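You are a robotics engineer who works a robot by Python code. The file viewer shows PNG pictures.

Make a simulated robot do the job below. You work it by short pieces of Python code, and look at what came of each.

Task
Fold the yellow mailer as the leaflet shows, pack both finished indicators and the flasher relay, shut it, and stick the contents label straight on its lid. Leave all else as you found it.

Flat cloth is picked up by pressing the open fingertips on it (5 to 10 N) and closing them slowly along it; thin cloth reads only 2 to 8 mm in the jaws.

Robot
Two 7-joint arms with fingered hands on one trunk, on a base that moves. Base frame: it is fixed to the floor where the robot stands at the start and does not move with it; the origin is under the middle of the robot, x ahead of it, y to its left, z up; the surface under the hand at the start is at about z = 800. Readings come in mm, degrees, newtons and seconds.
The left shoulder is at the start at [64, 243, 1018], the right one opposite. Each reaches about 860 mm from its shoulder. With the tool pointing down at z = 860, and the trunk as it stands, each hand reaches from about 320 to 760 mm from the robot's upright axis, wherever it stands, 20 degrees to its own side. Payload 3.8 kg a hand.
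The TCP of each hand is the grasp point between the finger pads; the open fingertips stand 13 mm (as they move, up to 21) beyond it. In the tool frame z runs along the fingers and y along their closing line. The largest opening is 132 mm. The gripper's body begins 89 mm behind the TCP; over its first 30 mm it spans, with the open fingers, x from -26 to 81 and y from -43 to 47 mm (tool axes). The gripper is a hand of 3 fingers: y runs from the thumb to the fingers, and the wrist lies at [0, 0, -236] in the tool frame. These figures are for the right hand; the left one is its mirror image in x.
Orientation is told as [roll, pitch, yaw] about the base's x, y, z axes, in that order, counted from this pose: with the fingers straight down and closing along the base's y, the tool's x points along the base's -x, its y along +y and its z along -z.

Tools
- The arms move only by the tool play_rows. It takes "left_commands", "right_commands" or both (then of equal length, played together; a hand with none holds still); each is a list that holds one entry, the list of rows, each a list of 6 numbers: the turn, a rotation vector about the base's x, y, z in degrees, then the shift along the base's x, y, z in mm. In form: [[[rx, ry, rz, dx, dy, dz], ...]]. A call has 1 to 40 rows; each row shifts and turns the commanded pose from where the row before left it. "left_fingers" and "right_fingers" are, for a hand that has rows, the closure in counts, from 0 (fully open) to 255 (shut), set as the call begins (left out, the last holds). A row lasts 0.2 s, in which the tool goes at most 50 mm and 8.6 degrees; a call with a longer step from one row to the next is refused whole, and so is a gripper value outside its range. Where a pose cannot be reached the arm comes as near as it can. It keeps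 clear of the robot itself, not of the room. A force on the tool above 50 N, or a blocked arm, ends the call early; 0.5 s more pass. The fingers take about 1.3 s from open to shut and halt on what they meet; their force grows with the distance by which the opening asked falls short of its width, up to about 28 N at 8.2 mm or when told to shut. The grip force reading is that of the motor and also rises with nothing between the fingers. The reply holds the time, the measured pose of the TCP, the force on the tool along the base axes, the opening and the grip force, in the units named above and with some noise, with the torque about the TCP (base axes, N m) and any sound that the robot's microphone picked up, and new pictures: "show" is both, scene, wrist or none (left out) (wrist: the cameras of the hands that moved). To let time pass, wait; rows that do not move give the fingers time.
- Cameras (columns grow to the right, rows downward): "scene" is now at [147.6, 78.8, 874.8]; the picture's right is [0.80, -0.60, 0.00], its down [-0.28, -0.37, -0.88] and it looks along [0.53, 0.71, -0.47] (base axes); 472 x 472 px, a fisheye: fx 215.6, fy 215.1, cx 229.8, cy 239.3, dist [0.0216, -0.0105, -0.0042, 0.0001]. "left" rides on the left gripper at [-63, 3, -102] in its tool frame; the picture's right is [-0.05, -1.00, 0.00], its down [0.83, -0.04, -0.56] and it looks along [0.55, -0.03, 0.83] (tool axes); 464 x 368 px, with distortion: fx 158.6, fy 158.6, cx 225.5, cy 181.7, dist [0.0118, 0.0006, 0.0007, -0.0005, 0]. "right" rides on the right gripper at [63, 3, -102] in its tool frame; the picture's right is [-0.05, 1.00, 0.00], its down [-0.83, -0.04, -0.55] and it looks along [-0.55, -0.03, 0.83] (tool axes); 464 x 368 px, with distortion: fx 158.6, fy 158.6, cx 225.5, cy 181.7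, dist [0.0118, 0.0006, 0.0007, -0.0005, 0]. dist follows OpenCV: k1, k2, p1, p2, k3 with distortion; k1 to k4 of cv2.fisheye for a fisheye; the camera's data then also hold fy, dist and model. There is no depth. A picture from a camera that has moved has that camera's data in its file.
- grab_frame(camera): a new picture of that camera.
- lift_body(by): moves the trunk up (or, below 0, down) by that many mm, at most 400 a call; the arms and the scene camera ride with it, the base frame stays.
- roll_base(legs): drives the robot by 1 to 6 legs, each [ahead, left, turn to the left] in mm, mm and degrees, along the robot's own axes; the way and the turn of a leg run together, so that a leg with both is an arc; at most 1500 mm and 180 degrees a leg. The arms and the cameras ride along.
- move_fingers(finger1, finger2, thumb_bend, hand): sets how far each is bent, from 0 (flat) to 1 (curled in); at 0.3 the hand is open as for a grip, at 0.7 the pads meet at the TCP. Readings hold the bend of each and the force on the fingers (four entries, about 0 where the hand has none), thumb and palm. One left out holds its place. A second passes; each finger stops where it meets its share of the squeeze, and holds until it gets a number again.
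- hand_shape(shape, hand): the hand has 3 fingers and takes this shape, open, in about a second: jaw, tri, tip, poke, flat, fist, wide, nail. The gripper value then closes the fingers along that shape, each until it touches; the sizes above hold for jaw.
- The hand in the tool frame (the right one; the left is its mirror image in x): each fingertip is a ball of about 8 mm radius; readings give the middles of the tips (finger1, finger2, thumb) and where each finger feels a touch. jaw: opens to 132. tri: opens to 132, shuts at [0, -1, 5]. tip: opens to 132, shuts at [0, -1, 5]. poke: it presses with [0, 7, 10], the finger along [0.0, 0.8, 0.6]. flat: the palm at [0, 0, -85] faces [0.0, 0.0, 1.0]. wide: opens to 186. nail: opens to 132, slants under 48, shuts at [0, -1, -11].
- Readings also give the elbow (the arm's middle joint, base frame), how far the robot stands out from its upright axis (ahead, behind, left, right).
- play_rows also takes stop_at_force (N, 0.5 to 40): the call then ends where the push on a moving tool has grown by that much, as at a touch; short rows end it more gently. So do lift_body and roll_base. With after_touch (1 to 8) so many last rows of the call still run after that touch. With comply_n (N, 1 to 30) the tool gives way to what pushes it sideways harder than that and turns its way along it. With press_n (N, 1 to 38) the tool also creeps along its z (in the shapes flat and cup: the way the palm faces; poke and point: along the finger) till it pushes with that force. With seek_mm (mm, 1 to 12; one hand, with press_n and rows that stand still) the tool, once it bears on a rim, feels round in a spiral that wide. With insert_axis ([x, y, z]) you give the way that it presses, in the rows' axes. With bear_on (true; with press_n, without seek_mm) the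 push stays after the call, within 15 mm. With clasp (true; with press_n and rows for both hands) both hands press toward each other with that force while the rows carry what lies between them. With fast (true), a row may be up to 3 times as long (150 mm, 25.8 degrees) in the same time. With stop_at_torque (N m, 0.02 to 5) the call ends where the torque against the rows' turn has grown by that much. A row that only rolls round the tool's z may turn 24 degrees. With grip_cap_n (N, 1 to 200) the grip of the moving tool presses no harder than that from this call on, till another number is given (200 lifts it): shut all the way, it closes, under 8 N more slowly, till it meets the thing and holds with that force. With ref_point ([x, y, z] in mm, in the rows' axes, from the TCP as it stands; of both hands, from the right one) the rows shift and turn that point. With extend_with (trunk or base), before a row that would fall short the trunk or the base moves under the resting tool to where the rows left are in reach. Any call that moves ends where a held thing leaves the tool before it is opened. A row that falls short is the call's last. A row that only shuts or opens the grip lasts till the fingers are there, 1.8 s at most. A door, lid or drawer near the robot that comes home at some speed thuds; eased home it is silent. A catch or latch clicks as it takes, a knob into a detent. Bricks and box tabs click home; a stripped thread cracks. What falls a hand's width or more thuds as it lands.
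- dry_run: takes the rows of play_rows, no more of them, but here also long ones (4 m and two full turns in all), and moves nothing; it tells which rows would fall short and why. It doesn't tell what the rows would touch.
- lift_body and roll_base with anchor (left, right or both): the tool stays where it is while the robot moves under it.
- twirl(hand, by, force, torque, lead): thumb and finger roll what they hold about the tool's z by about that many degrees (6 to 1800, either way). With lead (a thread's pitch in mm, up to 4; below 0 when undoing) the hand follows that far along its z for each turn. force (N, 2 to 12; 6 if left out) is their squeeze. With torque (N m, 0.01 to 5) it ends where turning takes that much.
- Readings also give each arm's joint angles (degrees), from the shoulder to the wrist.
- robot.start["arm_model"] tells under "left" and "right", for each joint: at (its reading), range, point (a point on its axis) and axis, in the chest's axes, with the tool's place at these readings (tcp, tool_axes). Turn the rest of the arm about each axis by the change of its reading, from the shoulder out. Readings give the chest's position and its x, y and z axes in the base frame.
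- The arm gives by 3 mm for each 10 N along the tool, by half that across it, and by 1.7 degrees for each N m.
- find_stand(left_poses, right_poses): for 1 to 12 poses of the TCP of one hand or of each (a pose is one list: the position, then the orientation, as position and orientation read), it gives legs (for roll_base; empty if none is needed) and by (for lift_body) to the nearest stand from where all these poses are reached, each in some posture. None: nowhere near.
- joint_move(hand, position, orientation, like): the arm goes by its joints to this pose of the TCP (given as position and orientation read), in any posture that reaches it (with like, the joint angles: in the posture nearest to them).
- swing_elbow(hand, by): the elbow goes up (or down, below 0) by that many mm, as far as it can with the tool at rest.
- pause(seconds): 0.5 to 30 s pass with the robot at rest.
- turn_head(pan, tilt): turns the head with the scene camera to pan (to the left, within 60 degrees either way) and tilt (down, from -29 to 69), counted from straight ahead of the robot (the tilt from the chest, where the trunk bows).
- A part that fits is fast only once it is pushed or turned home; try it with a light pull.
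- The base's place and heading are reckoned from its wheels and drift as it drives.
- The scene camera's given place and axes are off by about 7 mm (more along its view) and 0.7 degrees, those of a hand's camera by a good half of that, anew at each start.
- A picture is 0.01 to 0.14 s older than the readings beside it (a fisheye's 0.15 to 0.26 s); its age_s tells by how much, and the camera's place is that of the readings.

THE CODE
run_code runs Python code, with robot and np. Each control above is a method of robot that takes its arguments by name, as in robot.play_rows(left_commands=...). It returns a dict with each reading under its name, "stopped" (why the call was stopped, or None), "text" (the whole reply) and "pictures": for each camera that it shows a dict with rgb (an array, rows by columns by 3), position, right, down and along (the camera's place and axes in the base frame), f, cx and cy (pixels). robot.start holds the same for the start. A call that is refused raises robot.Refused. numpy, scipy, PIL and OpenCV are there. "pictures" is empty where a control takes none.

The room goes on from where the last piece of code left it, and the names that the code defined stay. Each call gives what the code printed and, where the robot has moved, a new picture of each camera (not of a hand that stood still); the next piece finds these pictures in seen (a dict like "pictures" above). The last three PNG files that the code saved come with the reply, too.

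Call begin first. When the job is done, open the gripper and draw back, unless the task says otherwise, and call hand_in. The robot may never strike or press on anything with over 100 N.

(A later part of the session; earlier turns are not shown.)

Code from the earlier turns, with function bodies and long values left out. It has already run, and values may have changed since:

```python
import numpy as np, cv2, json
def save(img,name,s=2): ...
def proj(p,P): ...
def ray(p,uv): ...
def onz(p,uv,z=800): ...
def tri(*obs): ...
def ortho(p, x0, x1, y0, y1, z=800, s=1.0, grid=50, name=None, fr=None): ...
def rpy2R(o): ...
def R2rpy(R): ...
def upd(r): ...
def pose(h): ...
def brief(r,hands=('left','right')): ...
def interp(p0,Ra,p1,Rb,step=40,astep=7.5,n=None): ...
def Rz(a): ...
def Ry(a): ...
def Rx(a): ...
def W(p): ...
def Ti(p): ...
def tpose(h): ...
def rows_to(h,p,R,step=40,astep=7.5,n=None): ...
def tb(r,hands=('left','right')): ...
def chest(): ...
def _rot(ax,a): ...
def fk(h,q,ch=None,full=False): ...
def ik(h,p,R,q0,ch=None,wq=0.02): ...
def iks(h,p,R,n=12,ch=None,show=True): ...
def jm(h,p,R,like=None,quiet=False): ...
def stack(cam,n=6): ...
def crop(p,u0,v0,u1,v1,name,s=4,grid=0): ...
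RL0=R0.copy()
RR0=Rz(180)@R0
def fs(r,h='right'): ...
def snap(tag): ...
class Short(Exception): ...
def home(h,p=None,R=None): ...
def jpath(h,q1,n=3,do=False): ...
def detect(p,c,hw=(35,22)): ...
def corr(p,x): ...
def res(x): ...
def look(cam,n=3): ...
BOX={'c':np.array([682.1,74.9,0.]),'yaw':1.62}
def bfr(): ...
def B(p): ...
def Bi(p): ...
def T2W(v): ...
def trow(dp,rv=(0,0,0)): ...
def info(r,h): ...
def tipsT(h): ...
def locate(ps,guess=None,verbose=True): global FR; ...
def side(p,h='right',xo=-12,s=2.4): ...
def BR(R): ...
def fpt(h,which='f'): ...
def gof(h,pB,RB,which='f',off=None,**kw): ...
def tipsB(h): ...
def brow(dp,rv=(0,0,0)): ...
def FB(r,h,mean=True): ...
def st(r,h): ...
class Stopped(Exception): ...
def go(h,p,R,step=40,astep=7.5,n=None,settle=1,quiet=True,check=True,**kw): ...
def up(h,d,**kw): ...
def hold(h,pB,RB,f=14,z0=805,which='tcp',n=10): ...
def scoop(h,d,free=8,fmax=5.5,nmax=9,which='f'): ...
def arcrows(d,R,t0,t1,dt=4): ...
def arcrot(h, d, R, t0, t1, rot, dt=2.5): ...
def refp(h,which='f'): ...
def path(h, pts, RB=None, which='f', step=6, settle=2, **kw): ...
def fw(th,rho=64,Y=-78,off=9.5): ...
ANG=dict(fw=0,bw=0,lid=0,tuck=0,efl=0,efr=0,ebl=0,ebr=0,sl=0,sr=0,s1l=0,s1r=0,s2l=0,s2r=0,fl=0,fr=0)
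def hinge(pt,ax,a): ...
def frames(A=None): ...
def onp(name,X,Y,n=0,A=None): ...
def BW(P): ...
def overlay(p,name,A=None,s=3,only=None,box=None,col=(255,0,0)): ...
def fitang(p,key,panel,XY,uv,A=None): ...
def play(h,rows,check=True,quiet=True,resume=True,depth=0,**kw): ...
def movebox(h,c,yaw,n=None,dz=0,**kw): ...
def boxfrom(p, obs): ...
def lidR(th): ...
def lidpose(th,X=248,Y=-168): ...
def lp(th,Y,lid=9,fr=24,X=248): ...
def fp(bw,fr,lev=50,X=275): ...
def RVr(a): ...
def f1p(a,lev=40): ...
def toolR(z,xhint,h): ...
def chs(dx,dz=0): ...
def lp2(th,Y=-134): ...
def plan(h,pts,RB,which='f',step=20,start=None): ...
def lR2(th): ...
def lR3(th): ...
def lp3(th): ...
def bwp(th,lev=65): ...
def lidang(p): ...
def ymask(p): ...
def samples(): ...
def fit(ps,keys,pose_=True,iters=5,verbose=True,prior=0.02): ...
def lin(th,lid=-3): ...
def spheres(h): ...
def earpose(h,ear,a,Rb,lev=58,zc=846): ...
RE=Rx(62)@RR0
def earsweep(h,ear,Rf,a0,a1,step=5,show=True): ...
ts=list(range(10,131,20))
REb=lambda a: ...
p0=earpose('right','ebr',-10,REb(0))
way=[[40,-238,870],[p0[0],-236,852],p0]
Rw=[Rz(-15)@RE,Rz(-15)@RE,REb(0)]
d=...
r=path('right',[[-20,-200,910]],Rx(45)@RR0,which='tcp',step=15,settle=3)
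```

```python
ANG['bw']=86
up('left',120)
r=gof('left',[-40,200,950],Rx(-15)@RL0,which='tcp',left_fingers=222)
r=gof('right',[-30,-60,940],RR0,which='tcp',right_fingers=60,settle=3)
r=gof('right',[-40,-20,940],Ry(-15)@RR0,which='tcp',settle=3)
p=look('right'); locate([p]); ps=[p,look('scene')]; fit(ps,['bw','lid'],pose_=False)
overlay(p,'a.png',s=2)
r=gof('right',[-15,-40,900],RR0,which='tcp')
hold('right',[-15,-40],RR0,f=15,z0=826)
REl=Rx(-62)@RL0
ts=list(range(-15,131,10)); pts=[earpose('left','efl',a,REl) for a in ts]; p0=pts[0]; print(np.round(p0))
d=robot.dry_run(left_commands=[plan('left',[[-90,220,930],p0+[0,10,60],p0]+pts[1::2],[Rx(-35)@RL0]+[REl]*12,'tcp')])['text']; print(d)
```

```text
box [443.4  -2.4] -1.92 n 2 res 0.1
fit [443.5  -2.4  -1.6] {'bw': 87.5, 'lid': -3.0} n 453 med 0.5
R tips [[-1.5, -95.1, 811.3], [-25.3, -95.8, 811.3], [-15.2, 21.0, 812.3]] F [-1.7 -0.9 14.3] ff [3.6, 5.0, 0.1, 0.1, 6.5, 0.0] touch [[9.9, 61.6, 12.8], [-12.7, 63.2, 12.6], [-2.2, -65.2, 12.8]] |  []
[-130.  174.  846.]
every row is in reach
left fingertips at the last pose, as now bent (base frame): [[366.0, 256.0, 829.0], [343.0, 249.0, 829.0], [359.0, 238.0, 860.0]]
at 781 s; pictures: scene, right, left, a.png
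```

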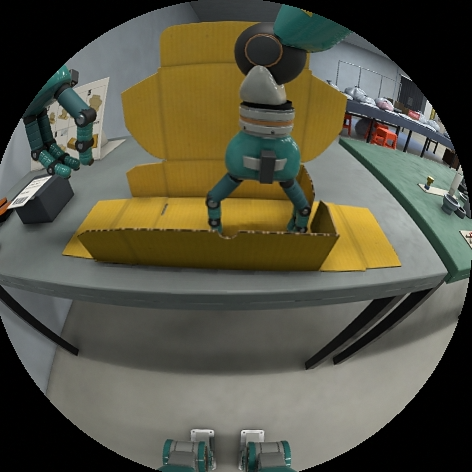

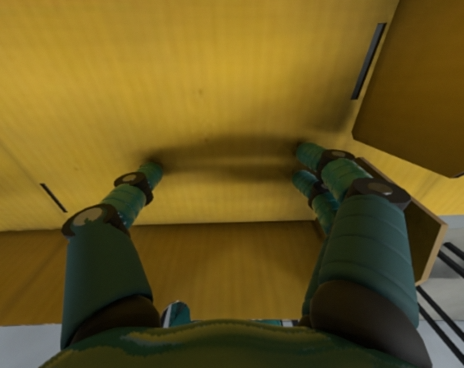

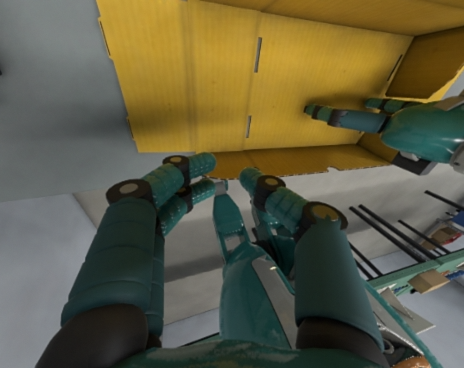

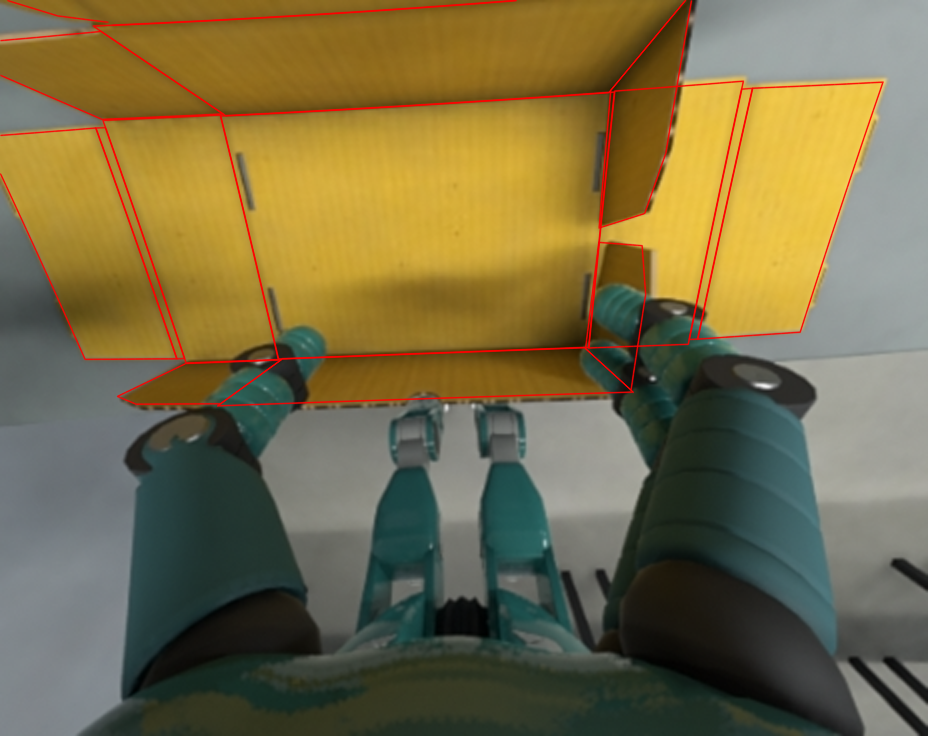

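```python
ANG.update(efr=88,fw=85)
r=path('left',[[-90,220,930],p0+[0,10,60],p0],[Rx(-35)@RL0,REl,REl],which='tcp',step=20); tb(r,('left',)); print(Ti(r['left_elbow']))
for a,b in ((-15,30),(30,80),(80,127)): r=earsweep('left','efl',lambda a:REl,a,b)
r=earsweep('left','efl',lambda a:REl,127,65,step=4)
ANG['efl']=90
REbl=lambda a: Rz(4+21*np.clip((a-60)/65,0,1))@REl
p0=earpose('left','ebl',-10,REbl(0)); print(np.round(p0))
way=[[-30,200,865],[40,236,868],[p0[0],234,860],p0]; Rw=[REl,Rz(15)@Rx(-58)@RL0,Rz(15)@Rx(-58)@RL0,REbl(0)]
ts=list(range(10,131,20))
d=robot.dry_run(left_commands=[plan('left',way+[earpose('left','ebl',a,REbl(a)) for a in ts],Rw+[REbl(a) for a in ts],'tcp')])['text']; print(d)
assert 'short' not in d
r=path('left',way[:2],Rw[:2],which='tcp',step=18,stop_at_force=5); st(r,'left'); print(Ti(r['left_elbow']))
```

```text
t 784.7 stopped: None
  left [318.6 175.2 845.5] [-61.8  -0.4  -1.3] F [ 0.4  0.3 -0.3] w 18.2 g 0.0 J [46, 79, -74, 108, -25, 39, -110]
  > left joints allow a turn about the tool's z of: [90.0, -330.0]
[ 132.16164501  535.86718465 1127.2       ]
30 L tips [[-63.8, 187.4, 830.4], [-88.0, 188.5, 831.7], [-75.6, 171.8, 861.2]] F [-1.   0.2  0. ] ff [1.1, 0.1, 0.0, 0.1, 0.0, 0.0] touch [[-16.2, 14.3, 14.0], None, None] |  []
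80 L tips [[-20.5, 159.2, 829.3], [-44.7, 160.3, 830.4], [-32.5, 143.8, 860.1]] F [-0.3  0.9  0. ] ff [0.0, 0.0, 0.0, 0.1, 0.8, 0.0] touch [None, None, [-5.2, -20.3, 14.3]] |  []
127 L tips [[-22.8, 114.0, 828.4], [-47.0, 114.8, 829.6], [-34.6, 98.2, 859.1]] F [0.3 0.8 0.1] ff [0.0, 0.0, 0.0, 0.1, 0.8, 0.0] touch [None, None, [4.8, -20.8, 14.2]] |  []
65 L tips [[-31.6, 171.8, 828.9], [-55.8, 172.6, 830.1], [-43.6, 157.3, 858.2]] F [ 0.  -0.2 -0. ] ff [0.0, 0.0, 0.0, 0.0, 0.0, 0.0] touch None |  []
[125. 176. 846.]
every row is in reach
left fingertips at the last pose, as now bent (base frame): [[425.0, 264.0, 830.0], [407.0, 247.0, 830.0], [426.0, 245.0, 860.0]]
L tips [[51.1, 243.2, 851.3], [27.5, 237.8, 852.5], [43.6, 224.3, 879.7]] F [ 0.1 -0.1  0.2] ff [0.0, 0.0, 0.1, 0.1, 0.0, 0.0] touch None |  []
[ 189.57258062  505.09975913 1131.        ]
at 807 s; pictures: scene, left
```

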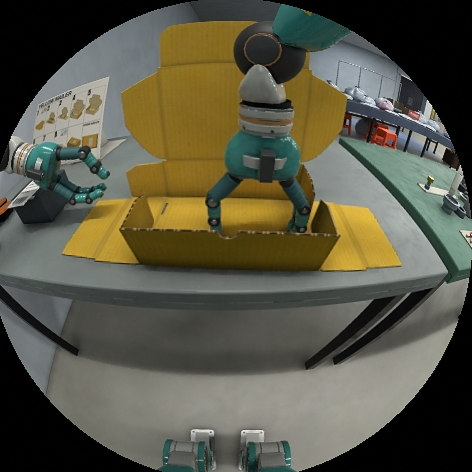

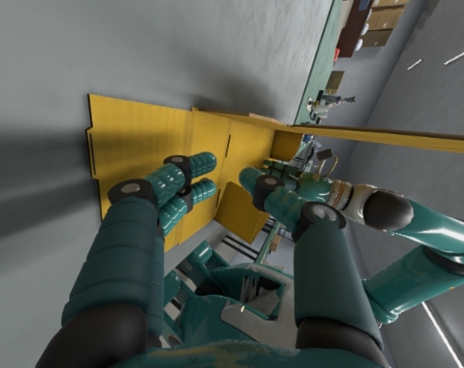

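```python
r=path('left',way[2:],Rw[2:],which='tcp',step=15,stop_at_force=5); st(r,'left')
for a,b in ((-10,30),(30,80),(80,127)): r=earsweep('left','ebl',REbl,a,b)
r=earsweep('left','ebl',REbl,127,70,step=4)
r=path('left',[[-20,190,900],[-45,135,930]],[Rx(-45)@RL0,Ry(-10)@RL0],which='tcp',step=15,settle=3)
ANG['ebl']=90
p=look('left'); overlay(p,'b.png',s=3); overlay(look('scene'),'c.png',s=2)
```

```text
L tips [[136.8, 181.6, 831.1], [112.6, 180.9, 832.2], [125.7, 166.4, 860.5]] F [-0.1 -0.2  0.2] ff [0.0, 0.0, 0.1, 0.1, 0.0, 0.1] touch None |  []
30 L tips [[85.2, 186.3, 828.9], [60.9, 185.5, 829.3], [74.1, 171.1, 858.2]] F [ 1.4  0.4 -0. ] ff [0.0, 1.0, 0.0, 0.2, 0.0, 0.1] touch [None, [15.9, 14.9, 14.2], None] |  []
80 L tips [[40.7, 160.8, 830.1], [17.4, 156.8, 830.0], [31.4, 144.6, 859.6]] F [0.5 0.6 0.3] ff [0.0, 0.0, 0.1, 0.0, 0.7, 0.0] touch [None, None, [4.9, -19.7, 13.7]] |  []
127 L tips [[38.2, 117.8, 828.2], [16.8, 107.9, 828.1], [34.3, 99.4, 858.4]] F [-0.1  1.2  0. ] ff [0.1, 0.0, 0.0, 0.1, 1.2, 0.0] touch [None, None, [-5.1, -20.2, 15.1]] |  []
70 L tips [[44.7, 168.5, 830.4], [21.3, 165.6, 830.2], [35.3, 152.1, 860.4]] F [-0.3  0.4  0. ] ff [0.0, 0.0, 0.1, 0.0, 0.0, 0.0] touch None |  []
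at 832 s; pictures: scene, left, b.png, c.png
```

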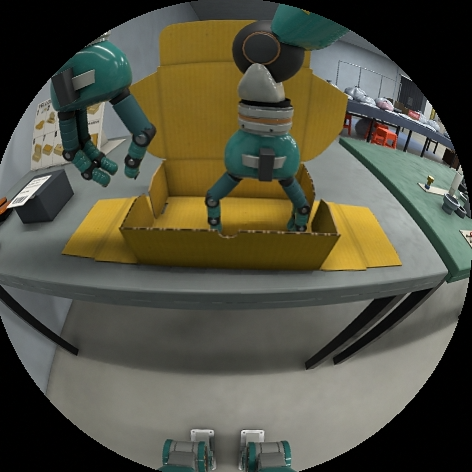

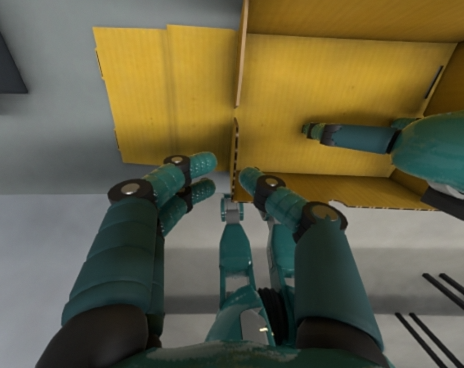

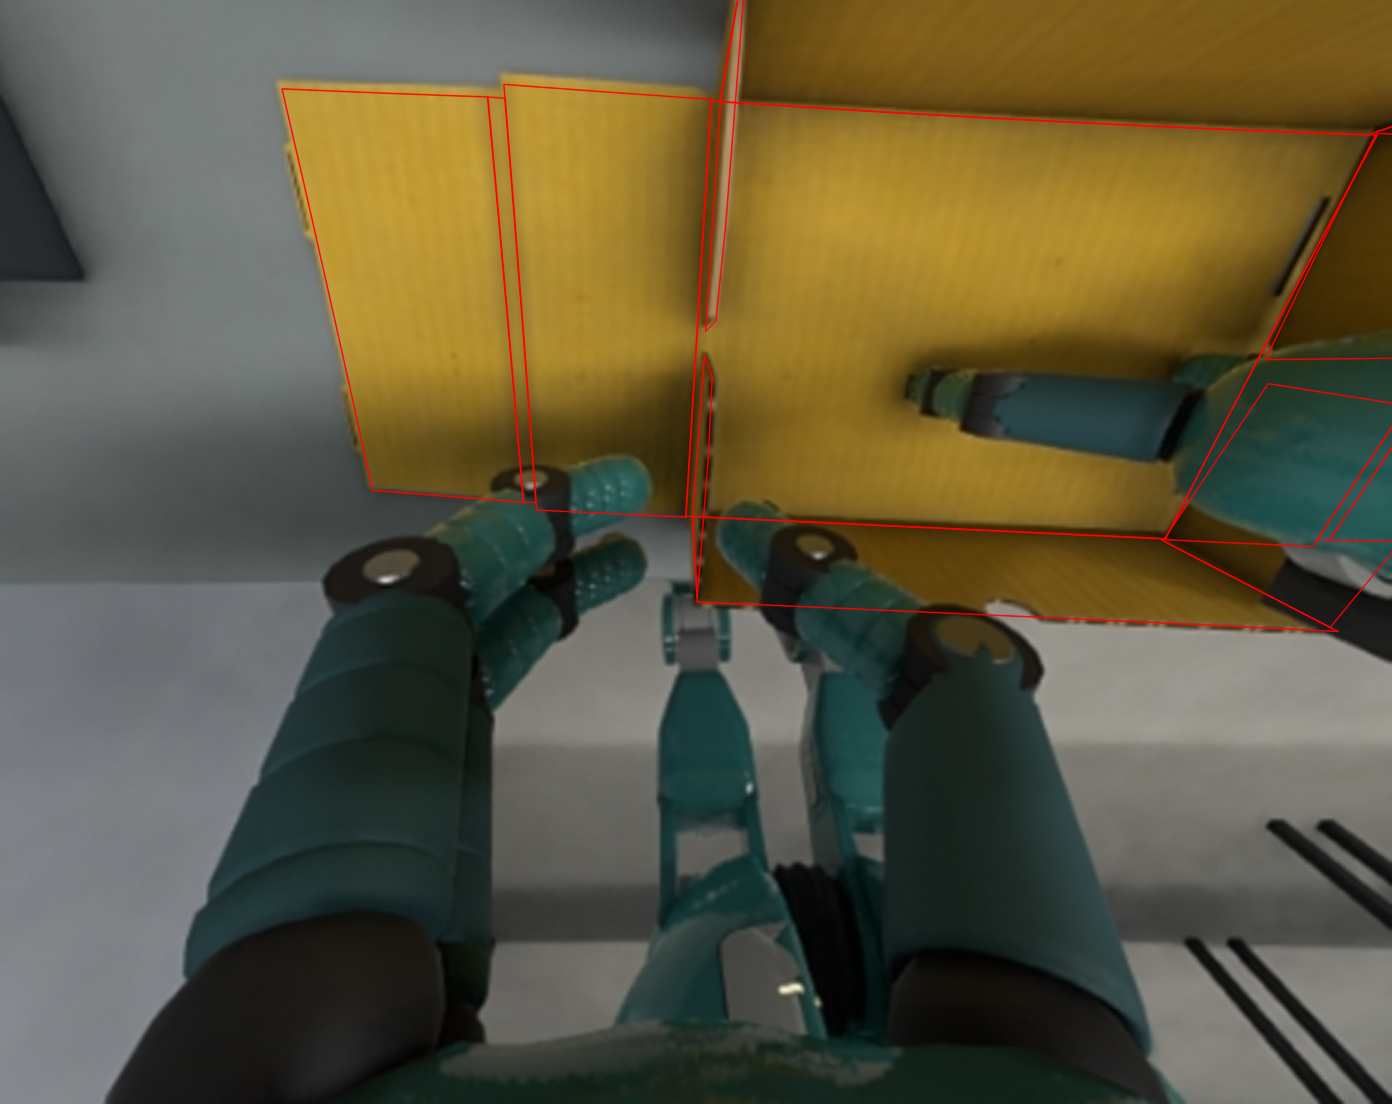

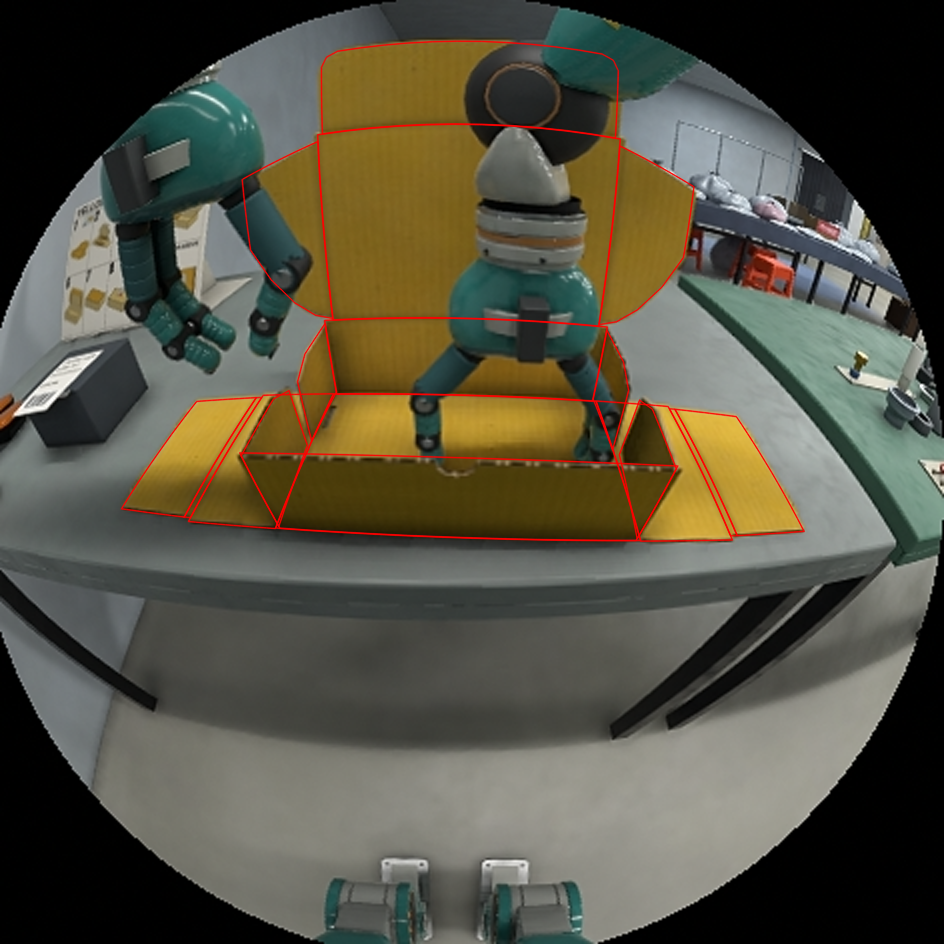

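```python
r=gof('left',[-10,270,900],Rx(-22)@RL0,which='tcp',left_fingers=215)
r=upd(robot.move_fingers(hand='left',thumb_bend=0.0)); r=upd(robot.pause(seconds=1.5)); fs(r,'left')
RSl=Rx(-24)@RL0
r=path('left',[[-3,307,850],[-3,307,817]],RSl,step=12,stop_at_force=5); st(r,'left')
r=scoop('left',[0,-1,0],free=9,fmax=6.5,nmax=10); st(r,'right')
```

```text
fingers [[-12.0, 17.6, 4.4], [12.1, 18.2, 5.4], [-0.4, -100.6, -12.8]] [0.64, 0.64, 0.31] [0.0, 0.1, 0.0, 0.0, 0.1, 0.0] 105.8 0.0 None
L tips [[10.0, 306.7, 817.2], [-14.1, 306.9, 816.2], [-1.6, 205.9, 881.4]] F [ 0.4  0.  -0.3] ff [0.0, 0.0, 0.0, 0.0, 0.0, 0.0] touch None |  []
L tips [[9.0, 306.7, 807.3], [-15.3, 307.8, 807.1], [-3.0, 206.6, 872.0]] F [0.6 0.6 1.6] ff [1.6, 1.4, 0.0, 0.0, 0.0, 0.0] touch [[-12.1, 17.4, 13.0], [12.0, 17.8, 13.8], None] |  []
L tips [[8.7, 297.4, 807.5], [-15.2, 298.7, 808.4], [-4.2, 197.5, 870.9]] F [0.2 0.8 2.6] ff [1.1, 0.8, 0.0, 0.0, 0.0, 0.0] touch [[-12.7, 16.5, 13.3], [10.1, 18.2, 12.7], None] |  []
L tips [[8.6, 297.1, 807.8], [-14.8, 296.6, 808.7], [-3.9, 196.4, 869.3]] F [-0.5  0.4  3.5] ff [2.1, 1.7, 0.1, 0.1, 0.0, 0.1] touch [[-12.5, 16.6, 12.4], [11.1, 18.7, 12.6], None] |  []
  (thing left tool in row 4 of 4 )
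L tips [[8.5, 296.2, 809.0], [-14.7, 296.6, 808.9], [-4.0, 195.5, 872.5]] F [-0.7  1.8  3. ] ff [0.7, 0.0, 0.0, 0.0, 0.1, 0.0] touch [[-12.7, 16.4, 13.1], None, None] | stopped in row 4 (left hand): the held t []
L tips [[8.8, 295.9, 808.8], [-14.4, 296.1, 808.7], [-3.7, 194.8, 871.7]] F [0.1 2.3 3.4] ff [3.4, 1.9, 0.0, 0.0, 0.0, 0.0] touch [[-11.5, 16.1, 12.4], [11.2, 16.9, 13.1], None] |  []
L tips [[8.4, 294.7, 806.2], [-15.5, 295.5, 806.4], [-4.0, 193.2, 869.9]] F [-0.1  3.8  3.6] ff [3.7, 2.1, 0.1, 0.1, 0.0, 0.0] touch [[-11.3, 16.6, 14.2], [11.2, 16.6, 13.4], None] |  []
L tips [[9.7, 294.8, 809.1], [-15.4, 294.2, 809.4], [-3.2, 192.1, 873.0]] F [0.  4.5 3.5] ff [3.5, 1.7, 0.0, 0.1, 0.0, 0.0] touch [[-11.6, 17.3, 12.0], [12.0, 18.0, 12.0], None] |  []
L tips [[10.6, 294.0, 808.5], [-13.7, 294.2, 809.4], [-2.2, 190.1, 872.9]] F [-0.1  6.4  3.7] ff [4.4, 2.6, 0.1, 0.0, 0.0, 0.0] touch [[-12.0, 18.0, 11.6], [11.9, 18.2, 11.7], None] |  []
L tips [[9.1, 293.3, 807.4], [-14.9, 293.7, 808.2], [-3.7, 189.0, 872.4]] F [0.4 7.7 3.8] ff [4.4, 3.1, 0.0, 0.0, 0.1, 0.1] touch [[-12.5, 18.9, 10.9], [11.7, 18.9, 11.8], None] |  []
R tips [[-2.6, -96.4, 811.5], [-26.4, -97.0, 812.5], [-15.0, 22.7, 812.2]] F [-0.3 -1.6 15.6] ff [4.1, 5.2, 0.0, 0.0, 5.6, 0.0] touch [[7.9, 62.7, 12.6], [-13.4, 61.8, 13.2], [-3.1, -64.7, 12.9]] |  []
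at 852 s; pictures: scene, left
```

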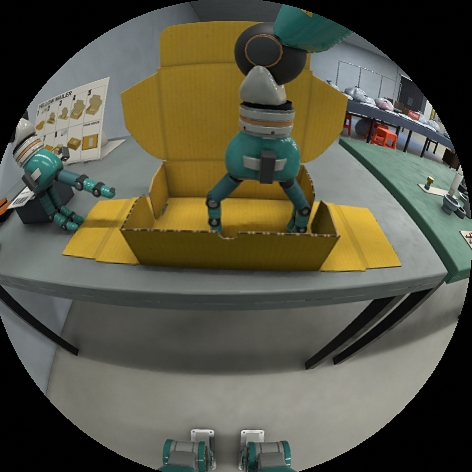

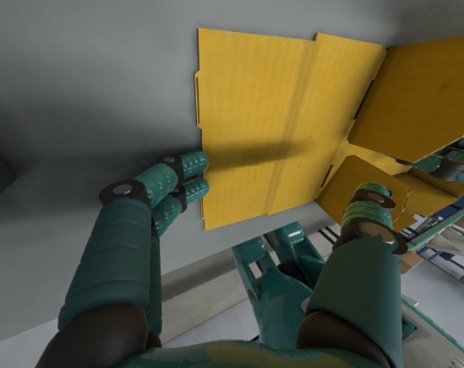

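```python
def nail_lift(h,d,b0,b1,R=75,Nt=6.8,db=6):
    d=np.array(d,float); b=b0; corr_=0
    while b<b1:
        nb=min(b1,b+db); t=np.radians(nb); rad=d*np.cos(t)-np.array([0,0,np.sin(t)]); tan=d*np.sin(t)+np.array([0,0,np.cos(t)])
        rows=arcrows(d,R,b,nb,2); rows=[list(np.array(x)+np.array(brow(rad*corr_/len(rows)))) for x in rows]
        r=play(h,rows+[[0]*6]*3,resume=False); F=FB(r,h); N=-F@rad; T=-F@tan
        print(nb,'N',round(N,1),'T',round(T,1),tipsB(h)[:2].mean(0).round(1),r[h+'_finger forces'][:2])
        b=nb
        if r['stopped'] or N<1.5: break
        corr_=np.clip((Nt-N)*0.6,-2,2)
    return b,r
b,r=nail_lift('left',[0,-1,0],0,42)
overlay(look('scene'),'a.png',A={'s1l':b/2,'s2l':b/2},s=4,box=(0,120,240,300))
```

```text
6 N 4.4 T 0.9 [ -3.9 293.8 815.8] [2.7, 2.2]
12 N 6.3 T 1.2 [ -4.4 293.5 822.5] [3.7, 2.9]
18 N 7.2 T 1.3 [ -3.2 291.5 828.6] [3.8, 3.5]
24 N 7.1 T 1.6 [ -3.4 289.6 836. ] [4.1, 3.4]
30 N 8.1 T 2.1 [ -3.6 286.3 843.8] [4.7, 3.6]
36 N 7.8 T 2.0 [ -3.8 282.8 852.4] [4.7, 3.2]
42 N 7.4 T 2.4 [ -4.2 276.6 858.5] [4.1, 3.2]
at 861 s; pictures: scene, left, a.png
```

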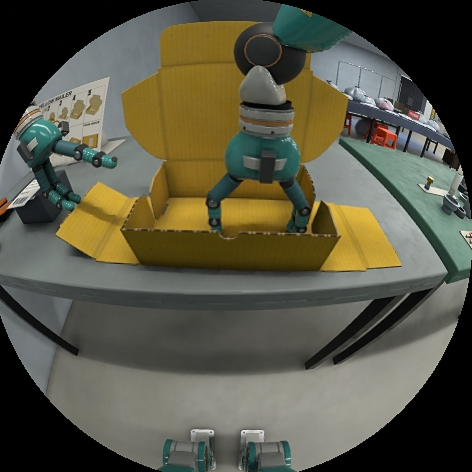

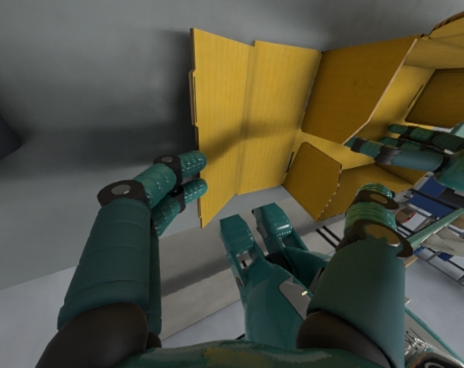

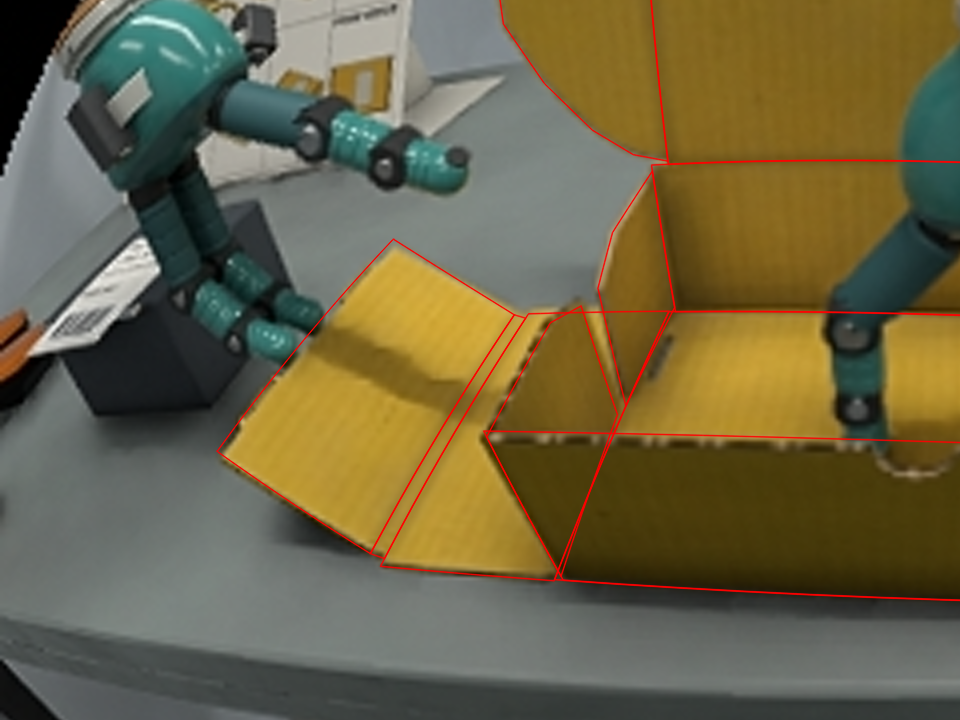

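```python
b,r=nail_lift('left',[0,-1,0],42,54,Nt=7.5)
if not r['stopped']:
    rows=arcrows([0,-1,0],75,b,30,2)
    r=play('left',rows+[[0]*6],resume=False); st(r,'left')
t0=tipsB('left')[:2].mean(0)
r=path('left',[t0+[0,14,3],[-3,308,850]],RSl,step=3,settle=3); st(r,'left')
ANG.update(s1l=10,s2l=10)
ps=[look('scene'),look('left')]; fit(ps,['s2l'],pose_=False)
overlay(ps[0],'a.png',s=4,box=(0,120,240,300))
```

```text
48 N 8.6 T 2.8 [ -2.7 271.  863.6] [5.2, 3.9]
54 N 9.3 T 2.5 [ -3.2 263.8 873. ] [6.2, 3.1]
L tips [[8.5, 283.6, 847.4], [-15.2, 283.8, 847.8], [-3.2, 179.3, 911.9]] F [0.5 6.2 2.7] ff [3.6, 2.7, 0.0, 0.0, 0.1, 0.0] touch [[-11.6, 21.0, 14.4], [11.7, 19.3, 15.1], None] |  []
  (thing left tool in row 4 of 12 )
L tips [[9.3, 306.1, 853.9], [-14.2, 304.9, 854.7], [-3.1, 204.0, 917.5]] F [0.1 0.  0.1] ff [0.0, 0.1, 0.0, 0.1, 0.0, 0.0] touch None |  []
fit [444.8  -2.4  -1.8] {'s2l': 9.1} n 487 med 0.58
at 871 s; pictures: scene, left, a.png
```

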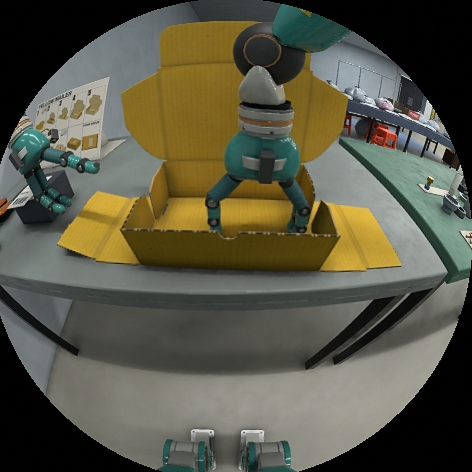

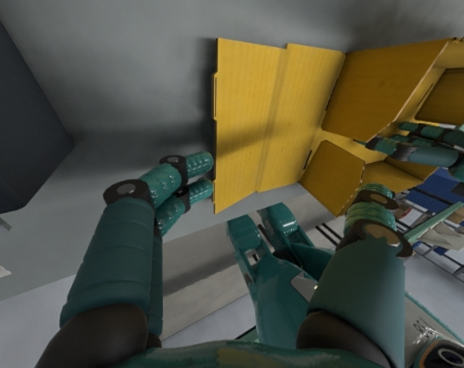

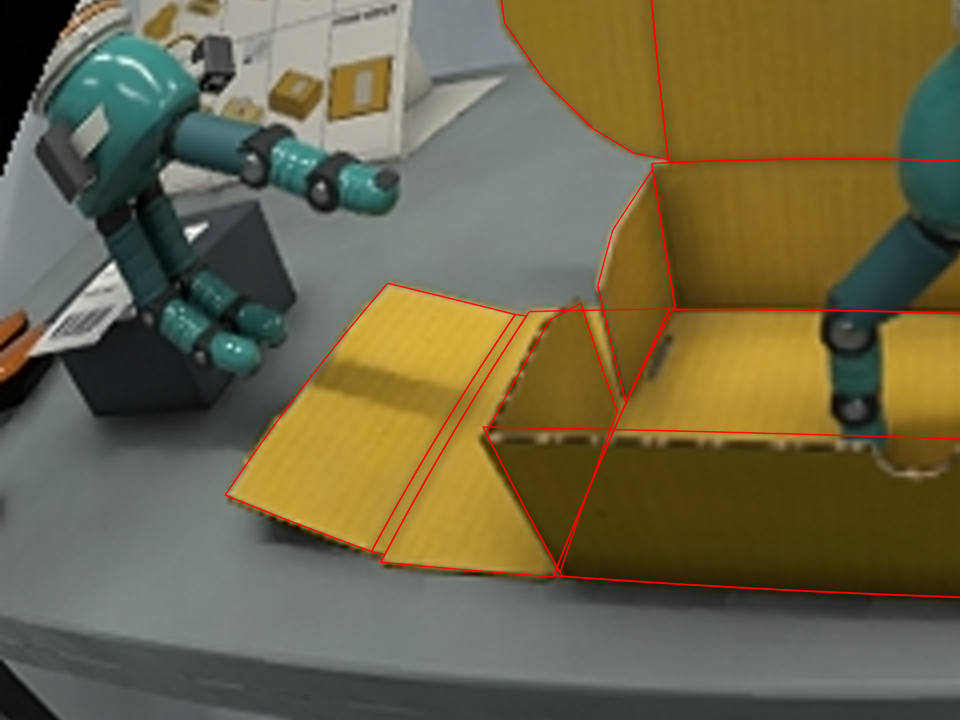

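```python
BOX['c']=np.array([443.6,-2.4,0]); BOX['yaw']=-1.7
_fit=fit
def fit(ps,keys,pose_=True,**kw):
    c,y=BOX['c'].copy(),BOX['yaw']; _fit(ps,keys,pose_,**kw)
    if not pose_: BOX['c'],BOX['yaw']=c,y
def sp(k,th,sa,lev=57,X=-3):
    s=1 if k=='l' else -1
    return onp('s2'+k,X,s*(213.5+lev),-9.5,{'s'+k:th,'s1'+k:sa/2,'s2'+k:sa/2})
def sR(k,t): return Rx(-t)@RL0 if k=='l' else Rx(t)@RR0
r=path('left',[[-3,304,812],[-3,272,811.5]],RSl,step=6,stop_at_force=5); st(r,'left')
def raise_side(h,k,a,b):
    ts=np.linspace(a,b,6)
    r=path(h,[sp(k,t,20+14*min(t,30)/30) for t in ts],[sR(k,24+30*np.clip((t-30)/55,0,1)) for t in ts],step=7,settle=3); print(b,end=' '); st(r,h); return r
for a,b in ((0,15),(15,35),(35,60)): r=raise_side('left','l',a,b)
overlay(look('scene'),'a.png',A={'sl':60,'s1l':17,'s2l':17},s=4,box=(0,80,240,300))
overlay(look('left'),'b.png',A={'sl':60,'s1l':17,'s2l':17},s=2)
```

```text
L tips [[9.5, 271.0, 809.7], [-14.0, 269.5, 810.4], [-2.2, 168.9, 873.4]] F [ 0.1  0.2 -0.3] ff [0.0, 0.1, 0.0, 0.0, 0.0, 0.0] touch None |  []
15 L tips [[9.1, 260.9, 856.1], [-15.1, 260.5, 855.9], [-3.0, 158.4, 919.1]] F [-0.2  0.1 -0. ] ff [0.3, 0.5, 0.0, 0.0, 0.0, 0.0] touch [None, [12.6, 11.5, 1.5], None] |  []
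35 L tips [[7.8, 226.2, 903.4], [-16.4, 225.7, 903.0], [-4.7, 127.3, 971.8]] F [-0.4  0.9 -0.6] ff [0.5, 0.5, 0.0, 0.0, 0.0, 0.1] touch [[-12.2, 11.9, 6.5], [12.5, 11.9, 5.6], None] |  []
60 L tips [[10.7, 175.6, 932.2], [-13.5, 175.2, 932.1], [-1.5, 95.3, 1021.7]] F [-0.1  0.9 -0.2] ff [0.6, 0.3, 0.0, 0.0, 0.0, 0.1] touch [[-11.7, 14.6, 10.1], [11.8, 14.2, 9.8], None] |  []
at 883 s; pictures: scene, left, a.png, b.png
```

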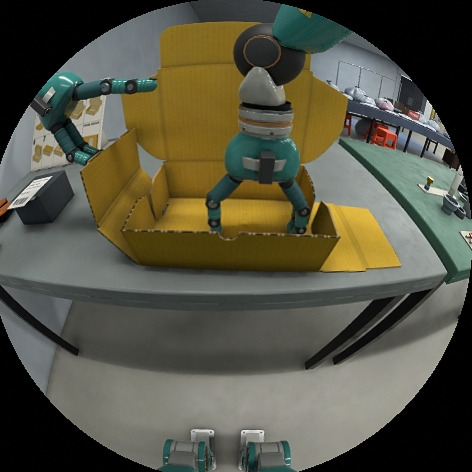

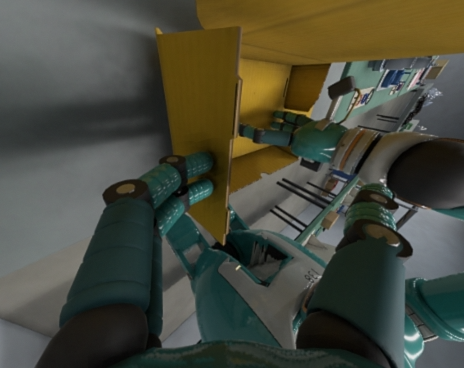

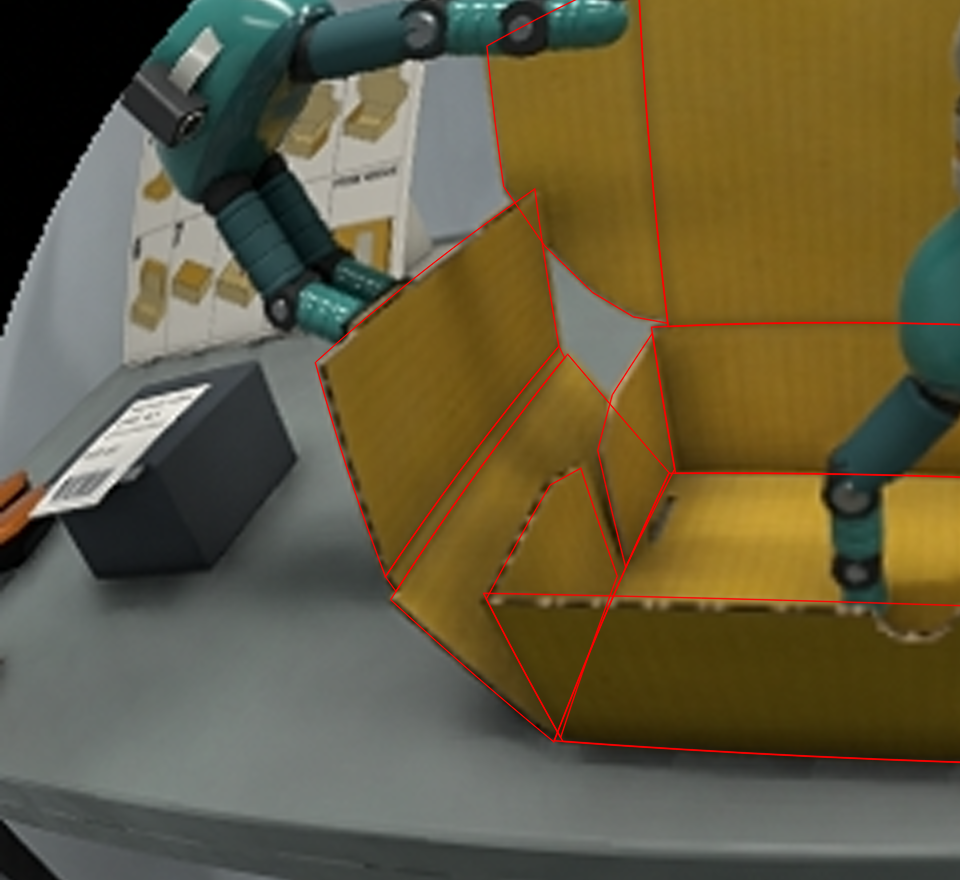

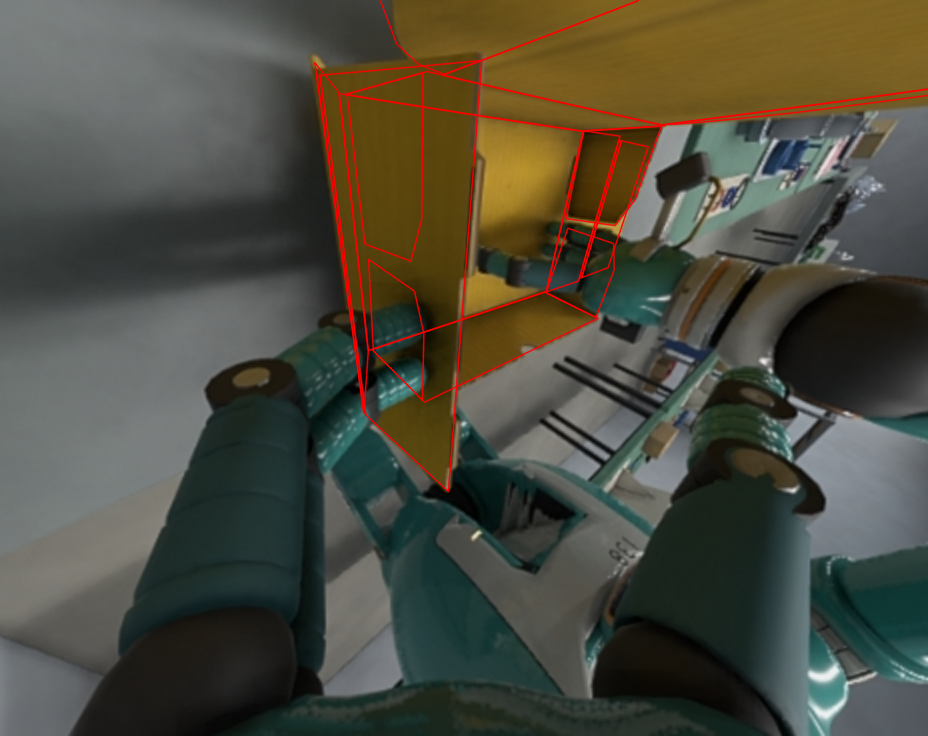

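```python
r=upd(robot.move_fingers(hand='left',thumb_bend=0.42)); r=upd(robot.pause(seconds=1)); fs(r,'left')
r=raise_side('left','l',60,78); r=raise_side('left','l',78,90)
r=path('left',[sp('l',89,a) for a in (40,48,56)],sR('l',52),step=4,settle=3); st(r,'left')
overlay(look('scene'),'a.png',A={'sl':89,'s1l':28,'s2l':28},s=4,box=(0,80,240,300))
overlay(look('left'),'b.png',A={'sl':89,'s1l':28,'s2l':28},s=2)
r=path('left',[sp('l',t,a) for t,a in ((86,42),(78,36),(68,30),(58,26),(48,22))],sR('l',45),step=4,settle=3); st(r,'left')
r=path('left',[[-3,250,960]],sR('l',35),step=10,settle=3)
ANG.update(sl=58,s1l=13,s2l=13)
ps=[look('scene'),look('left')]; fit(ps,['sl','s2l'],pose_=False)
overlay(ps[0],'c.png',s=4,box=(0,80,240,300))
```

```text
fingers [[-12.0, 19.1, 4.9], [12.2, 18.8, 5.3], [0.0, -56.3, 4.2]] [0.63, 0.64, 0.44] [0.4, 0.4, 0.0, 0.0, 0.0, 0.0] 60.7 0.7 None
  (thing left tool in row 7 of 14 )
  (thing left tool in row 3 of 9 )
78 L tips [[8.6, 132.5, 942.0], [-15.8, 131.0, 942.2], [-3.5, 85.1, 1000.6]] F [-0.1  0.7  0.2] ff [0.7, 0.1, 0.1, 0.0, 0.0, 0.0] touch [[-9.1, 18.2, 14.0], None, None] |  []
90 L tips [[9.6, 103.0, 938.2], [-15.0, 102.3, 937.6], [-2.7, 59.6, 998.4]] F [-0.1  0.9  0.2] ff [0.8, 0.1, 0.1, 0.0, 0.1, 0.0] touch [[-12.1, 17.4, 13.6], None, None] |  []
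L tips [[9.2, 85.6, 926.0], [-15.4, 84.9, 925.3], [-3.2, 40.6, 985.0]] F [0.5 1.7 1.2] ff [1.5, 0.4, 0.1, 0.0, 0.0, 0.0] touch [[-13.1, 17.3, 14.1], [10.9, 16.6, 14.6], None] |  []
  (thing left tool in row 4 of 40 )
  (thing left tool in row 2 of 38 )
L tips [[9.9, 210.9, 914.1], [-15.0, 210.6, 914.1], [-2.6, 159.2, 967.7]] F [-0.1  0.1 -0.1] ff [0.1, 0.0, 0.0, 0.0, 0.0, 0.0] touch None |  []
fit [443.6  -2.4  -1.9] {'sl': 67.0, 's2l': 11.3} n 492 med 0.54
at 906 s; pictures: scene, left, a.png, b.png, c.png
```

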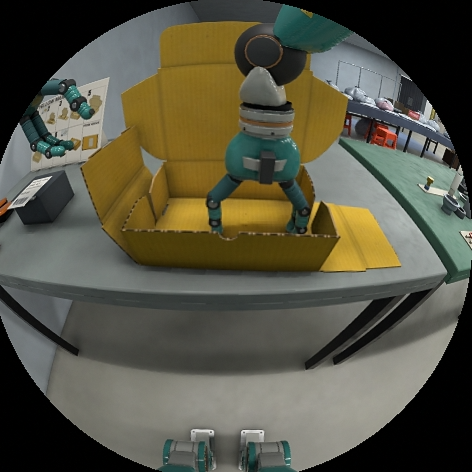

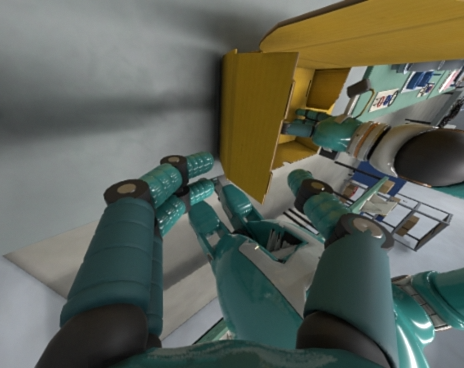

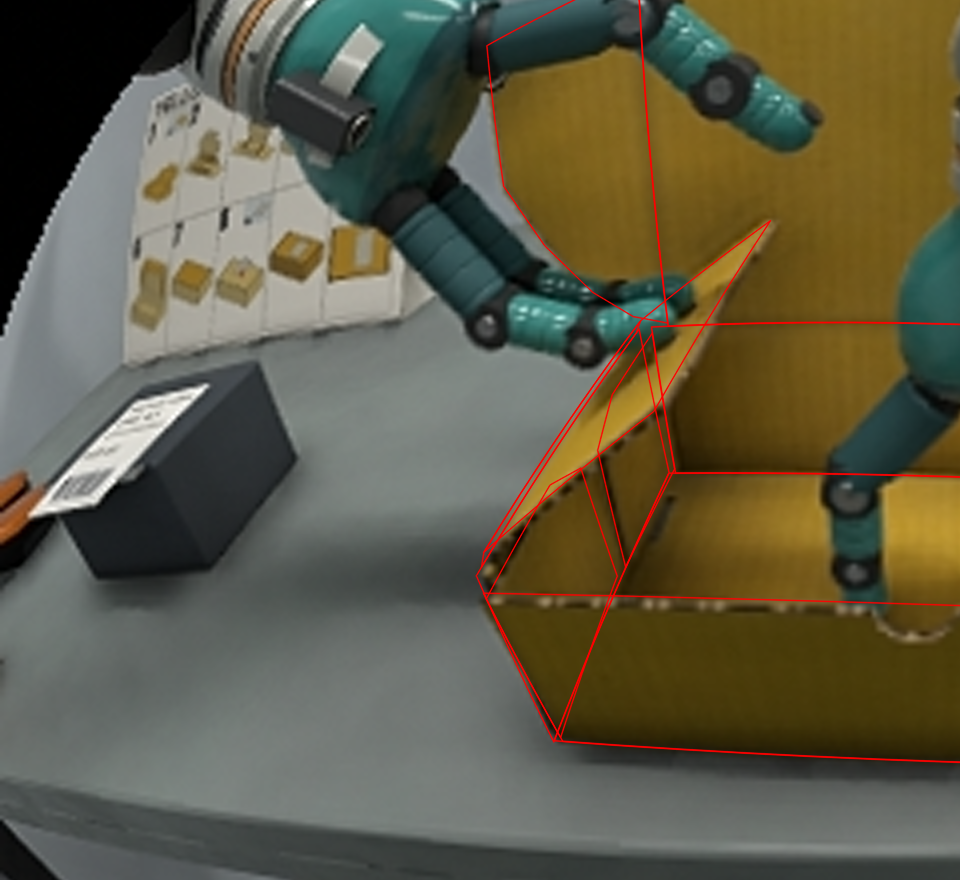

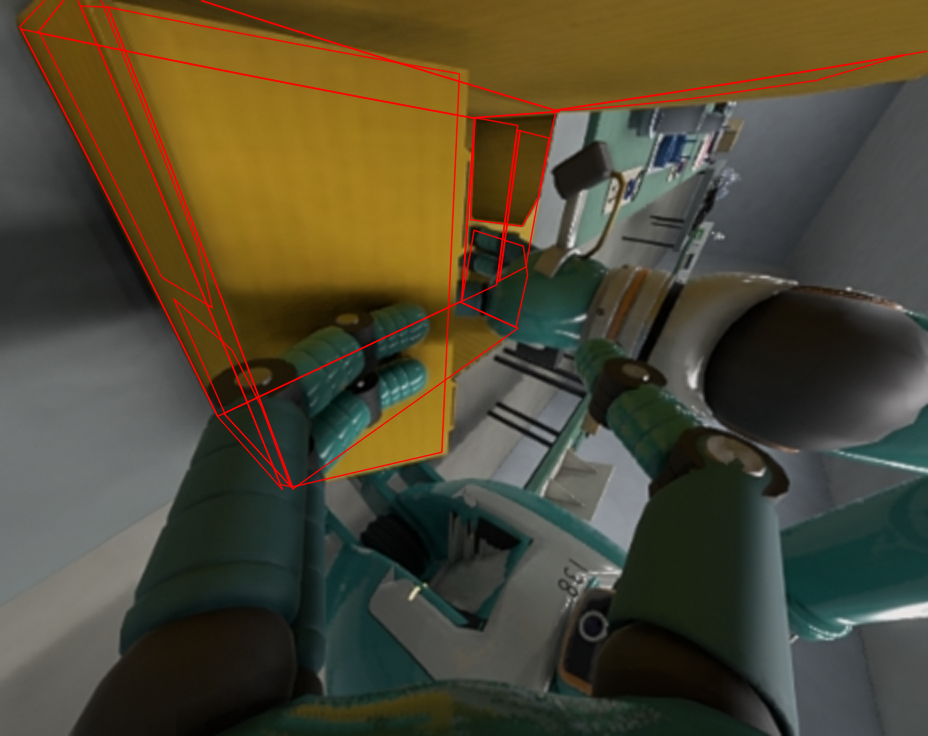

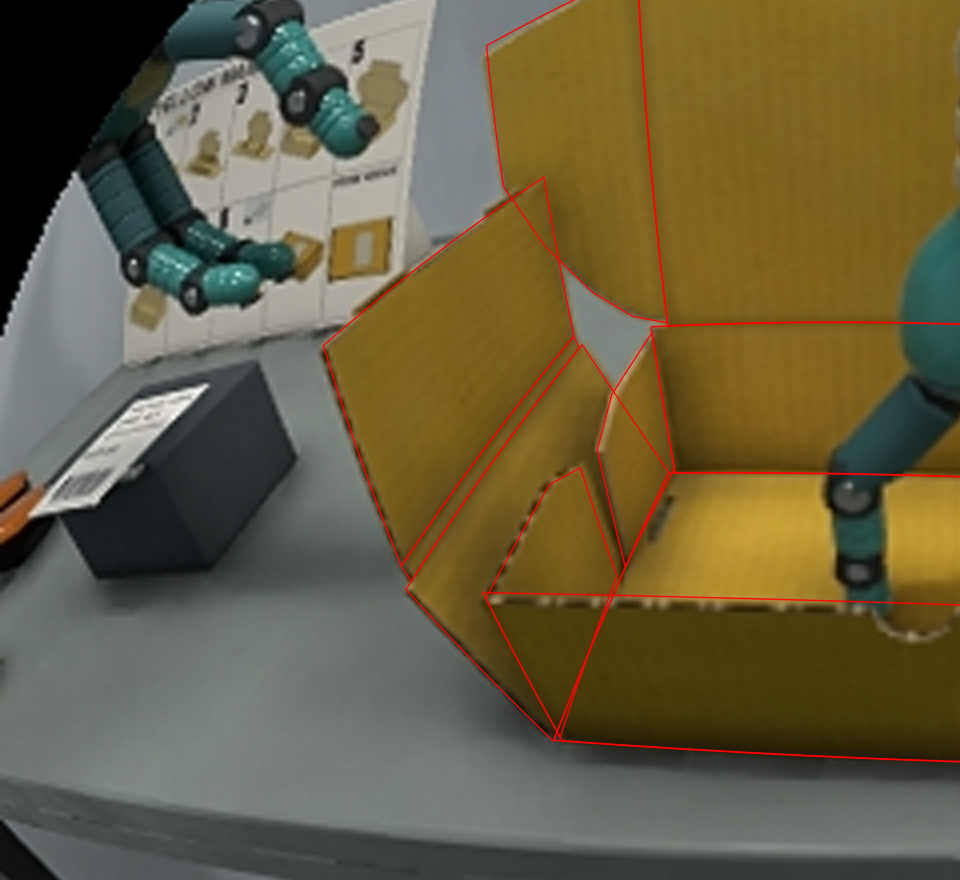

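```python
import inspect
print(ANG,BOX)
p=look('scene'); overlay(p,'a.png',s=2)
```

```text
{'fw': 85, 'bw': 87.46330086168847, 'lid': -3.011693202911085, 'tuck': -0.6832962649462359, 'efl': 90, 'efr': 88, 'ebl': 90, 'ebr': 90, 'sl': 66.967467543984, 'sr': 0, 's1l': 13, 's1r': 0, 's2l': 11.341872428608333, 's2r': 0, 'fl': 0.5437656605298715, 'fr': -3.7517275271356896} {'c': array([443.6,  -2.4,   0. ]), 'yaw': -1.7}
at 906 s; pictures: a.png
```

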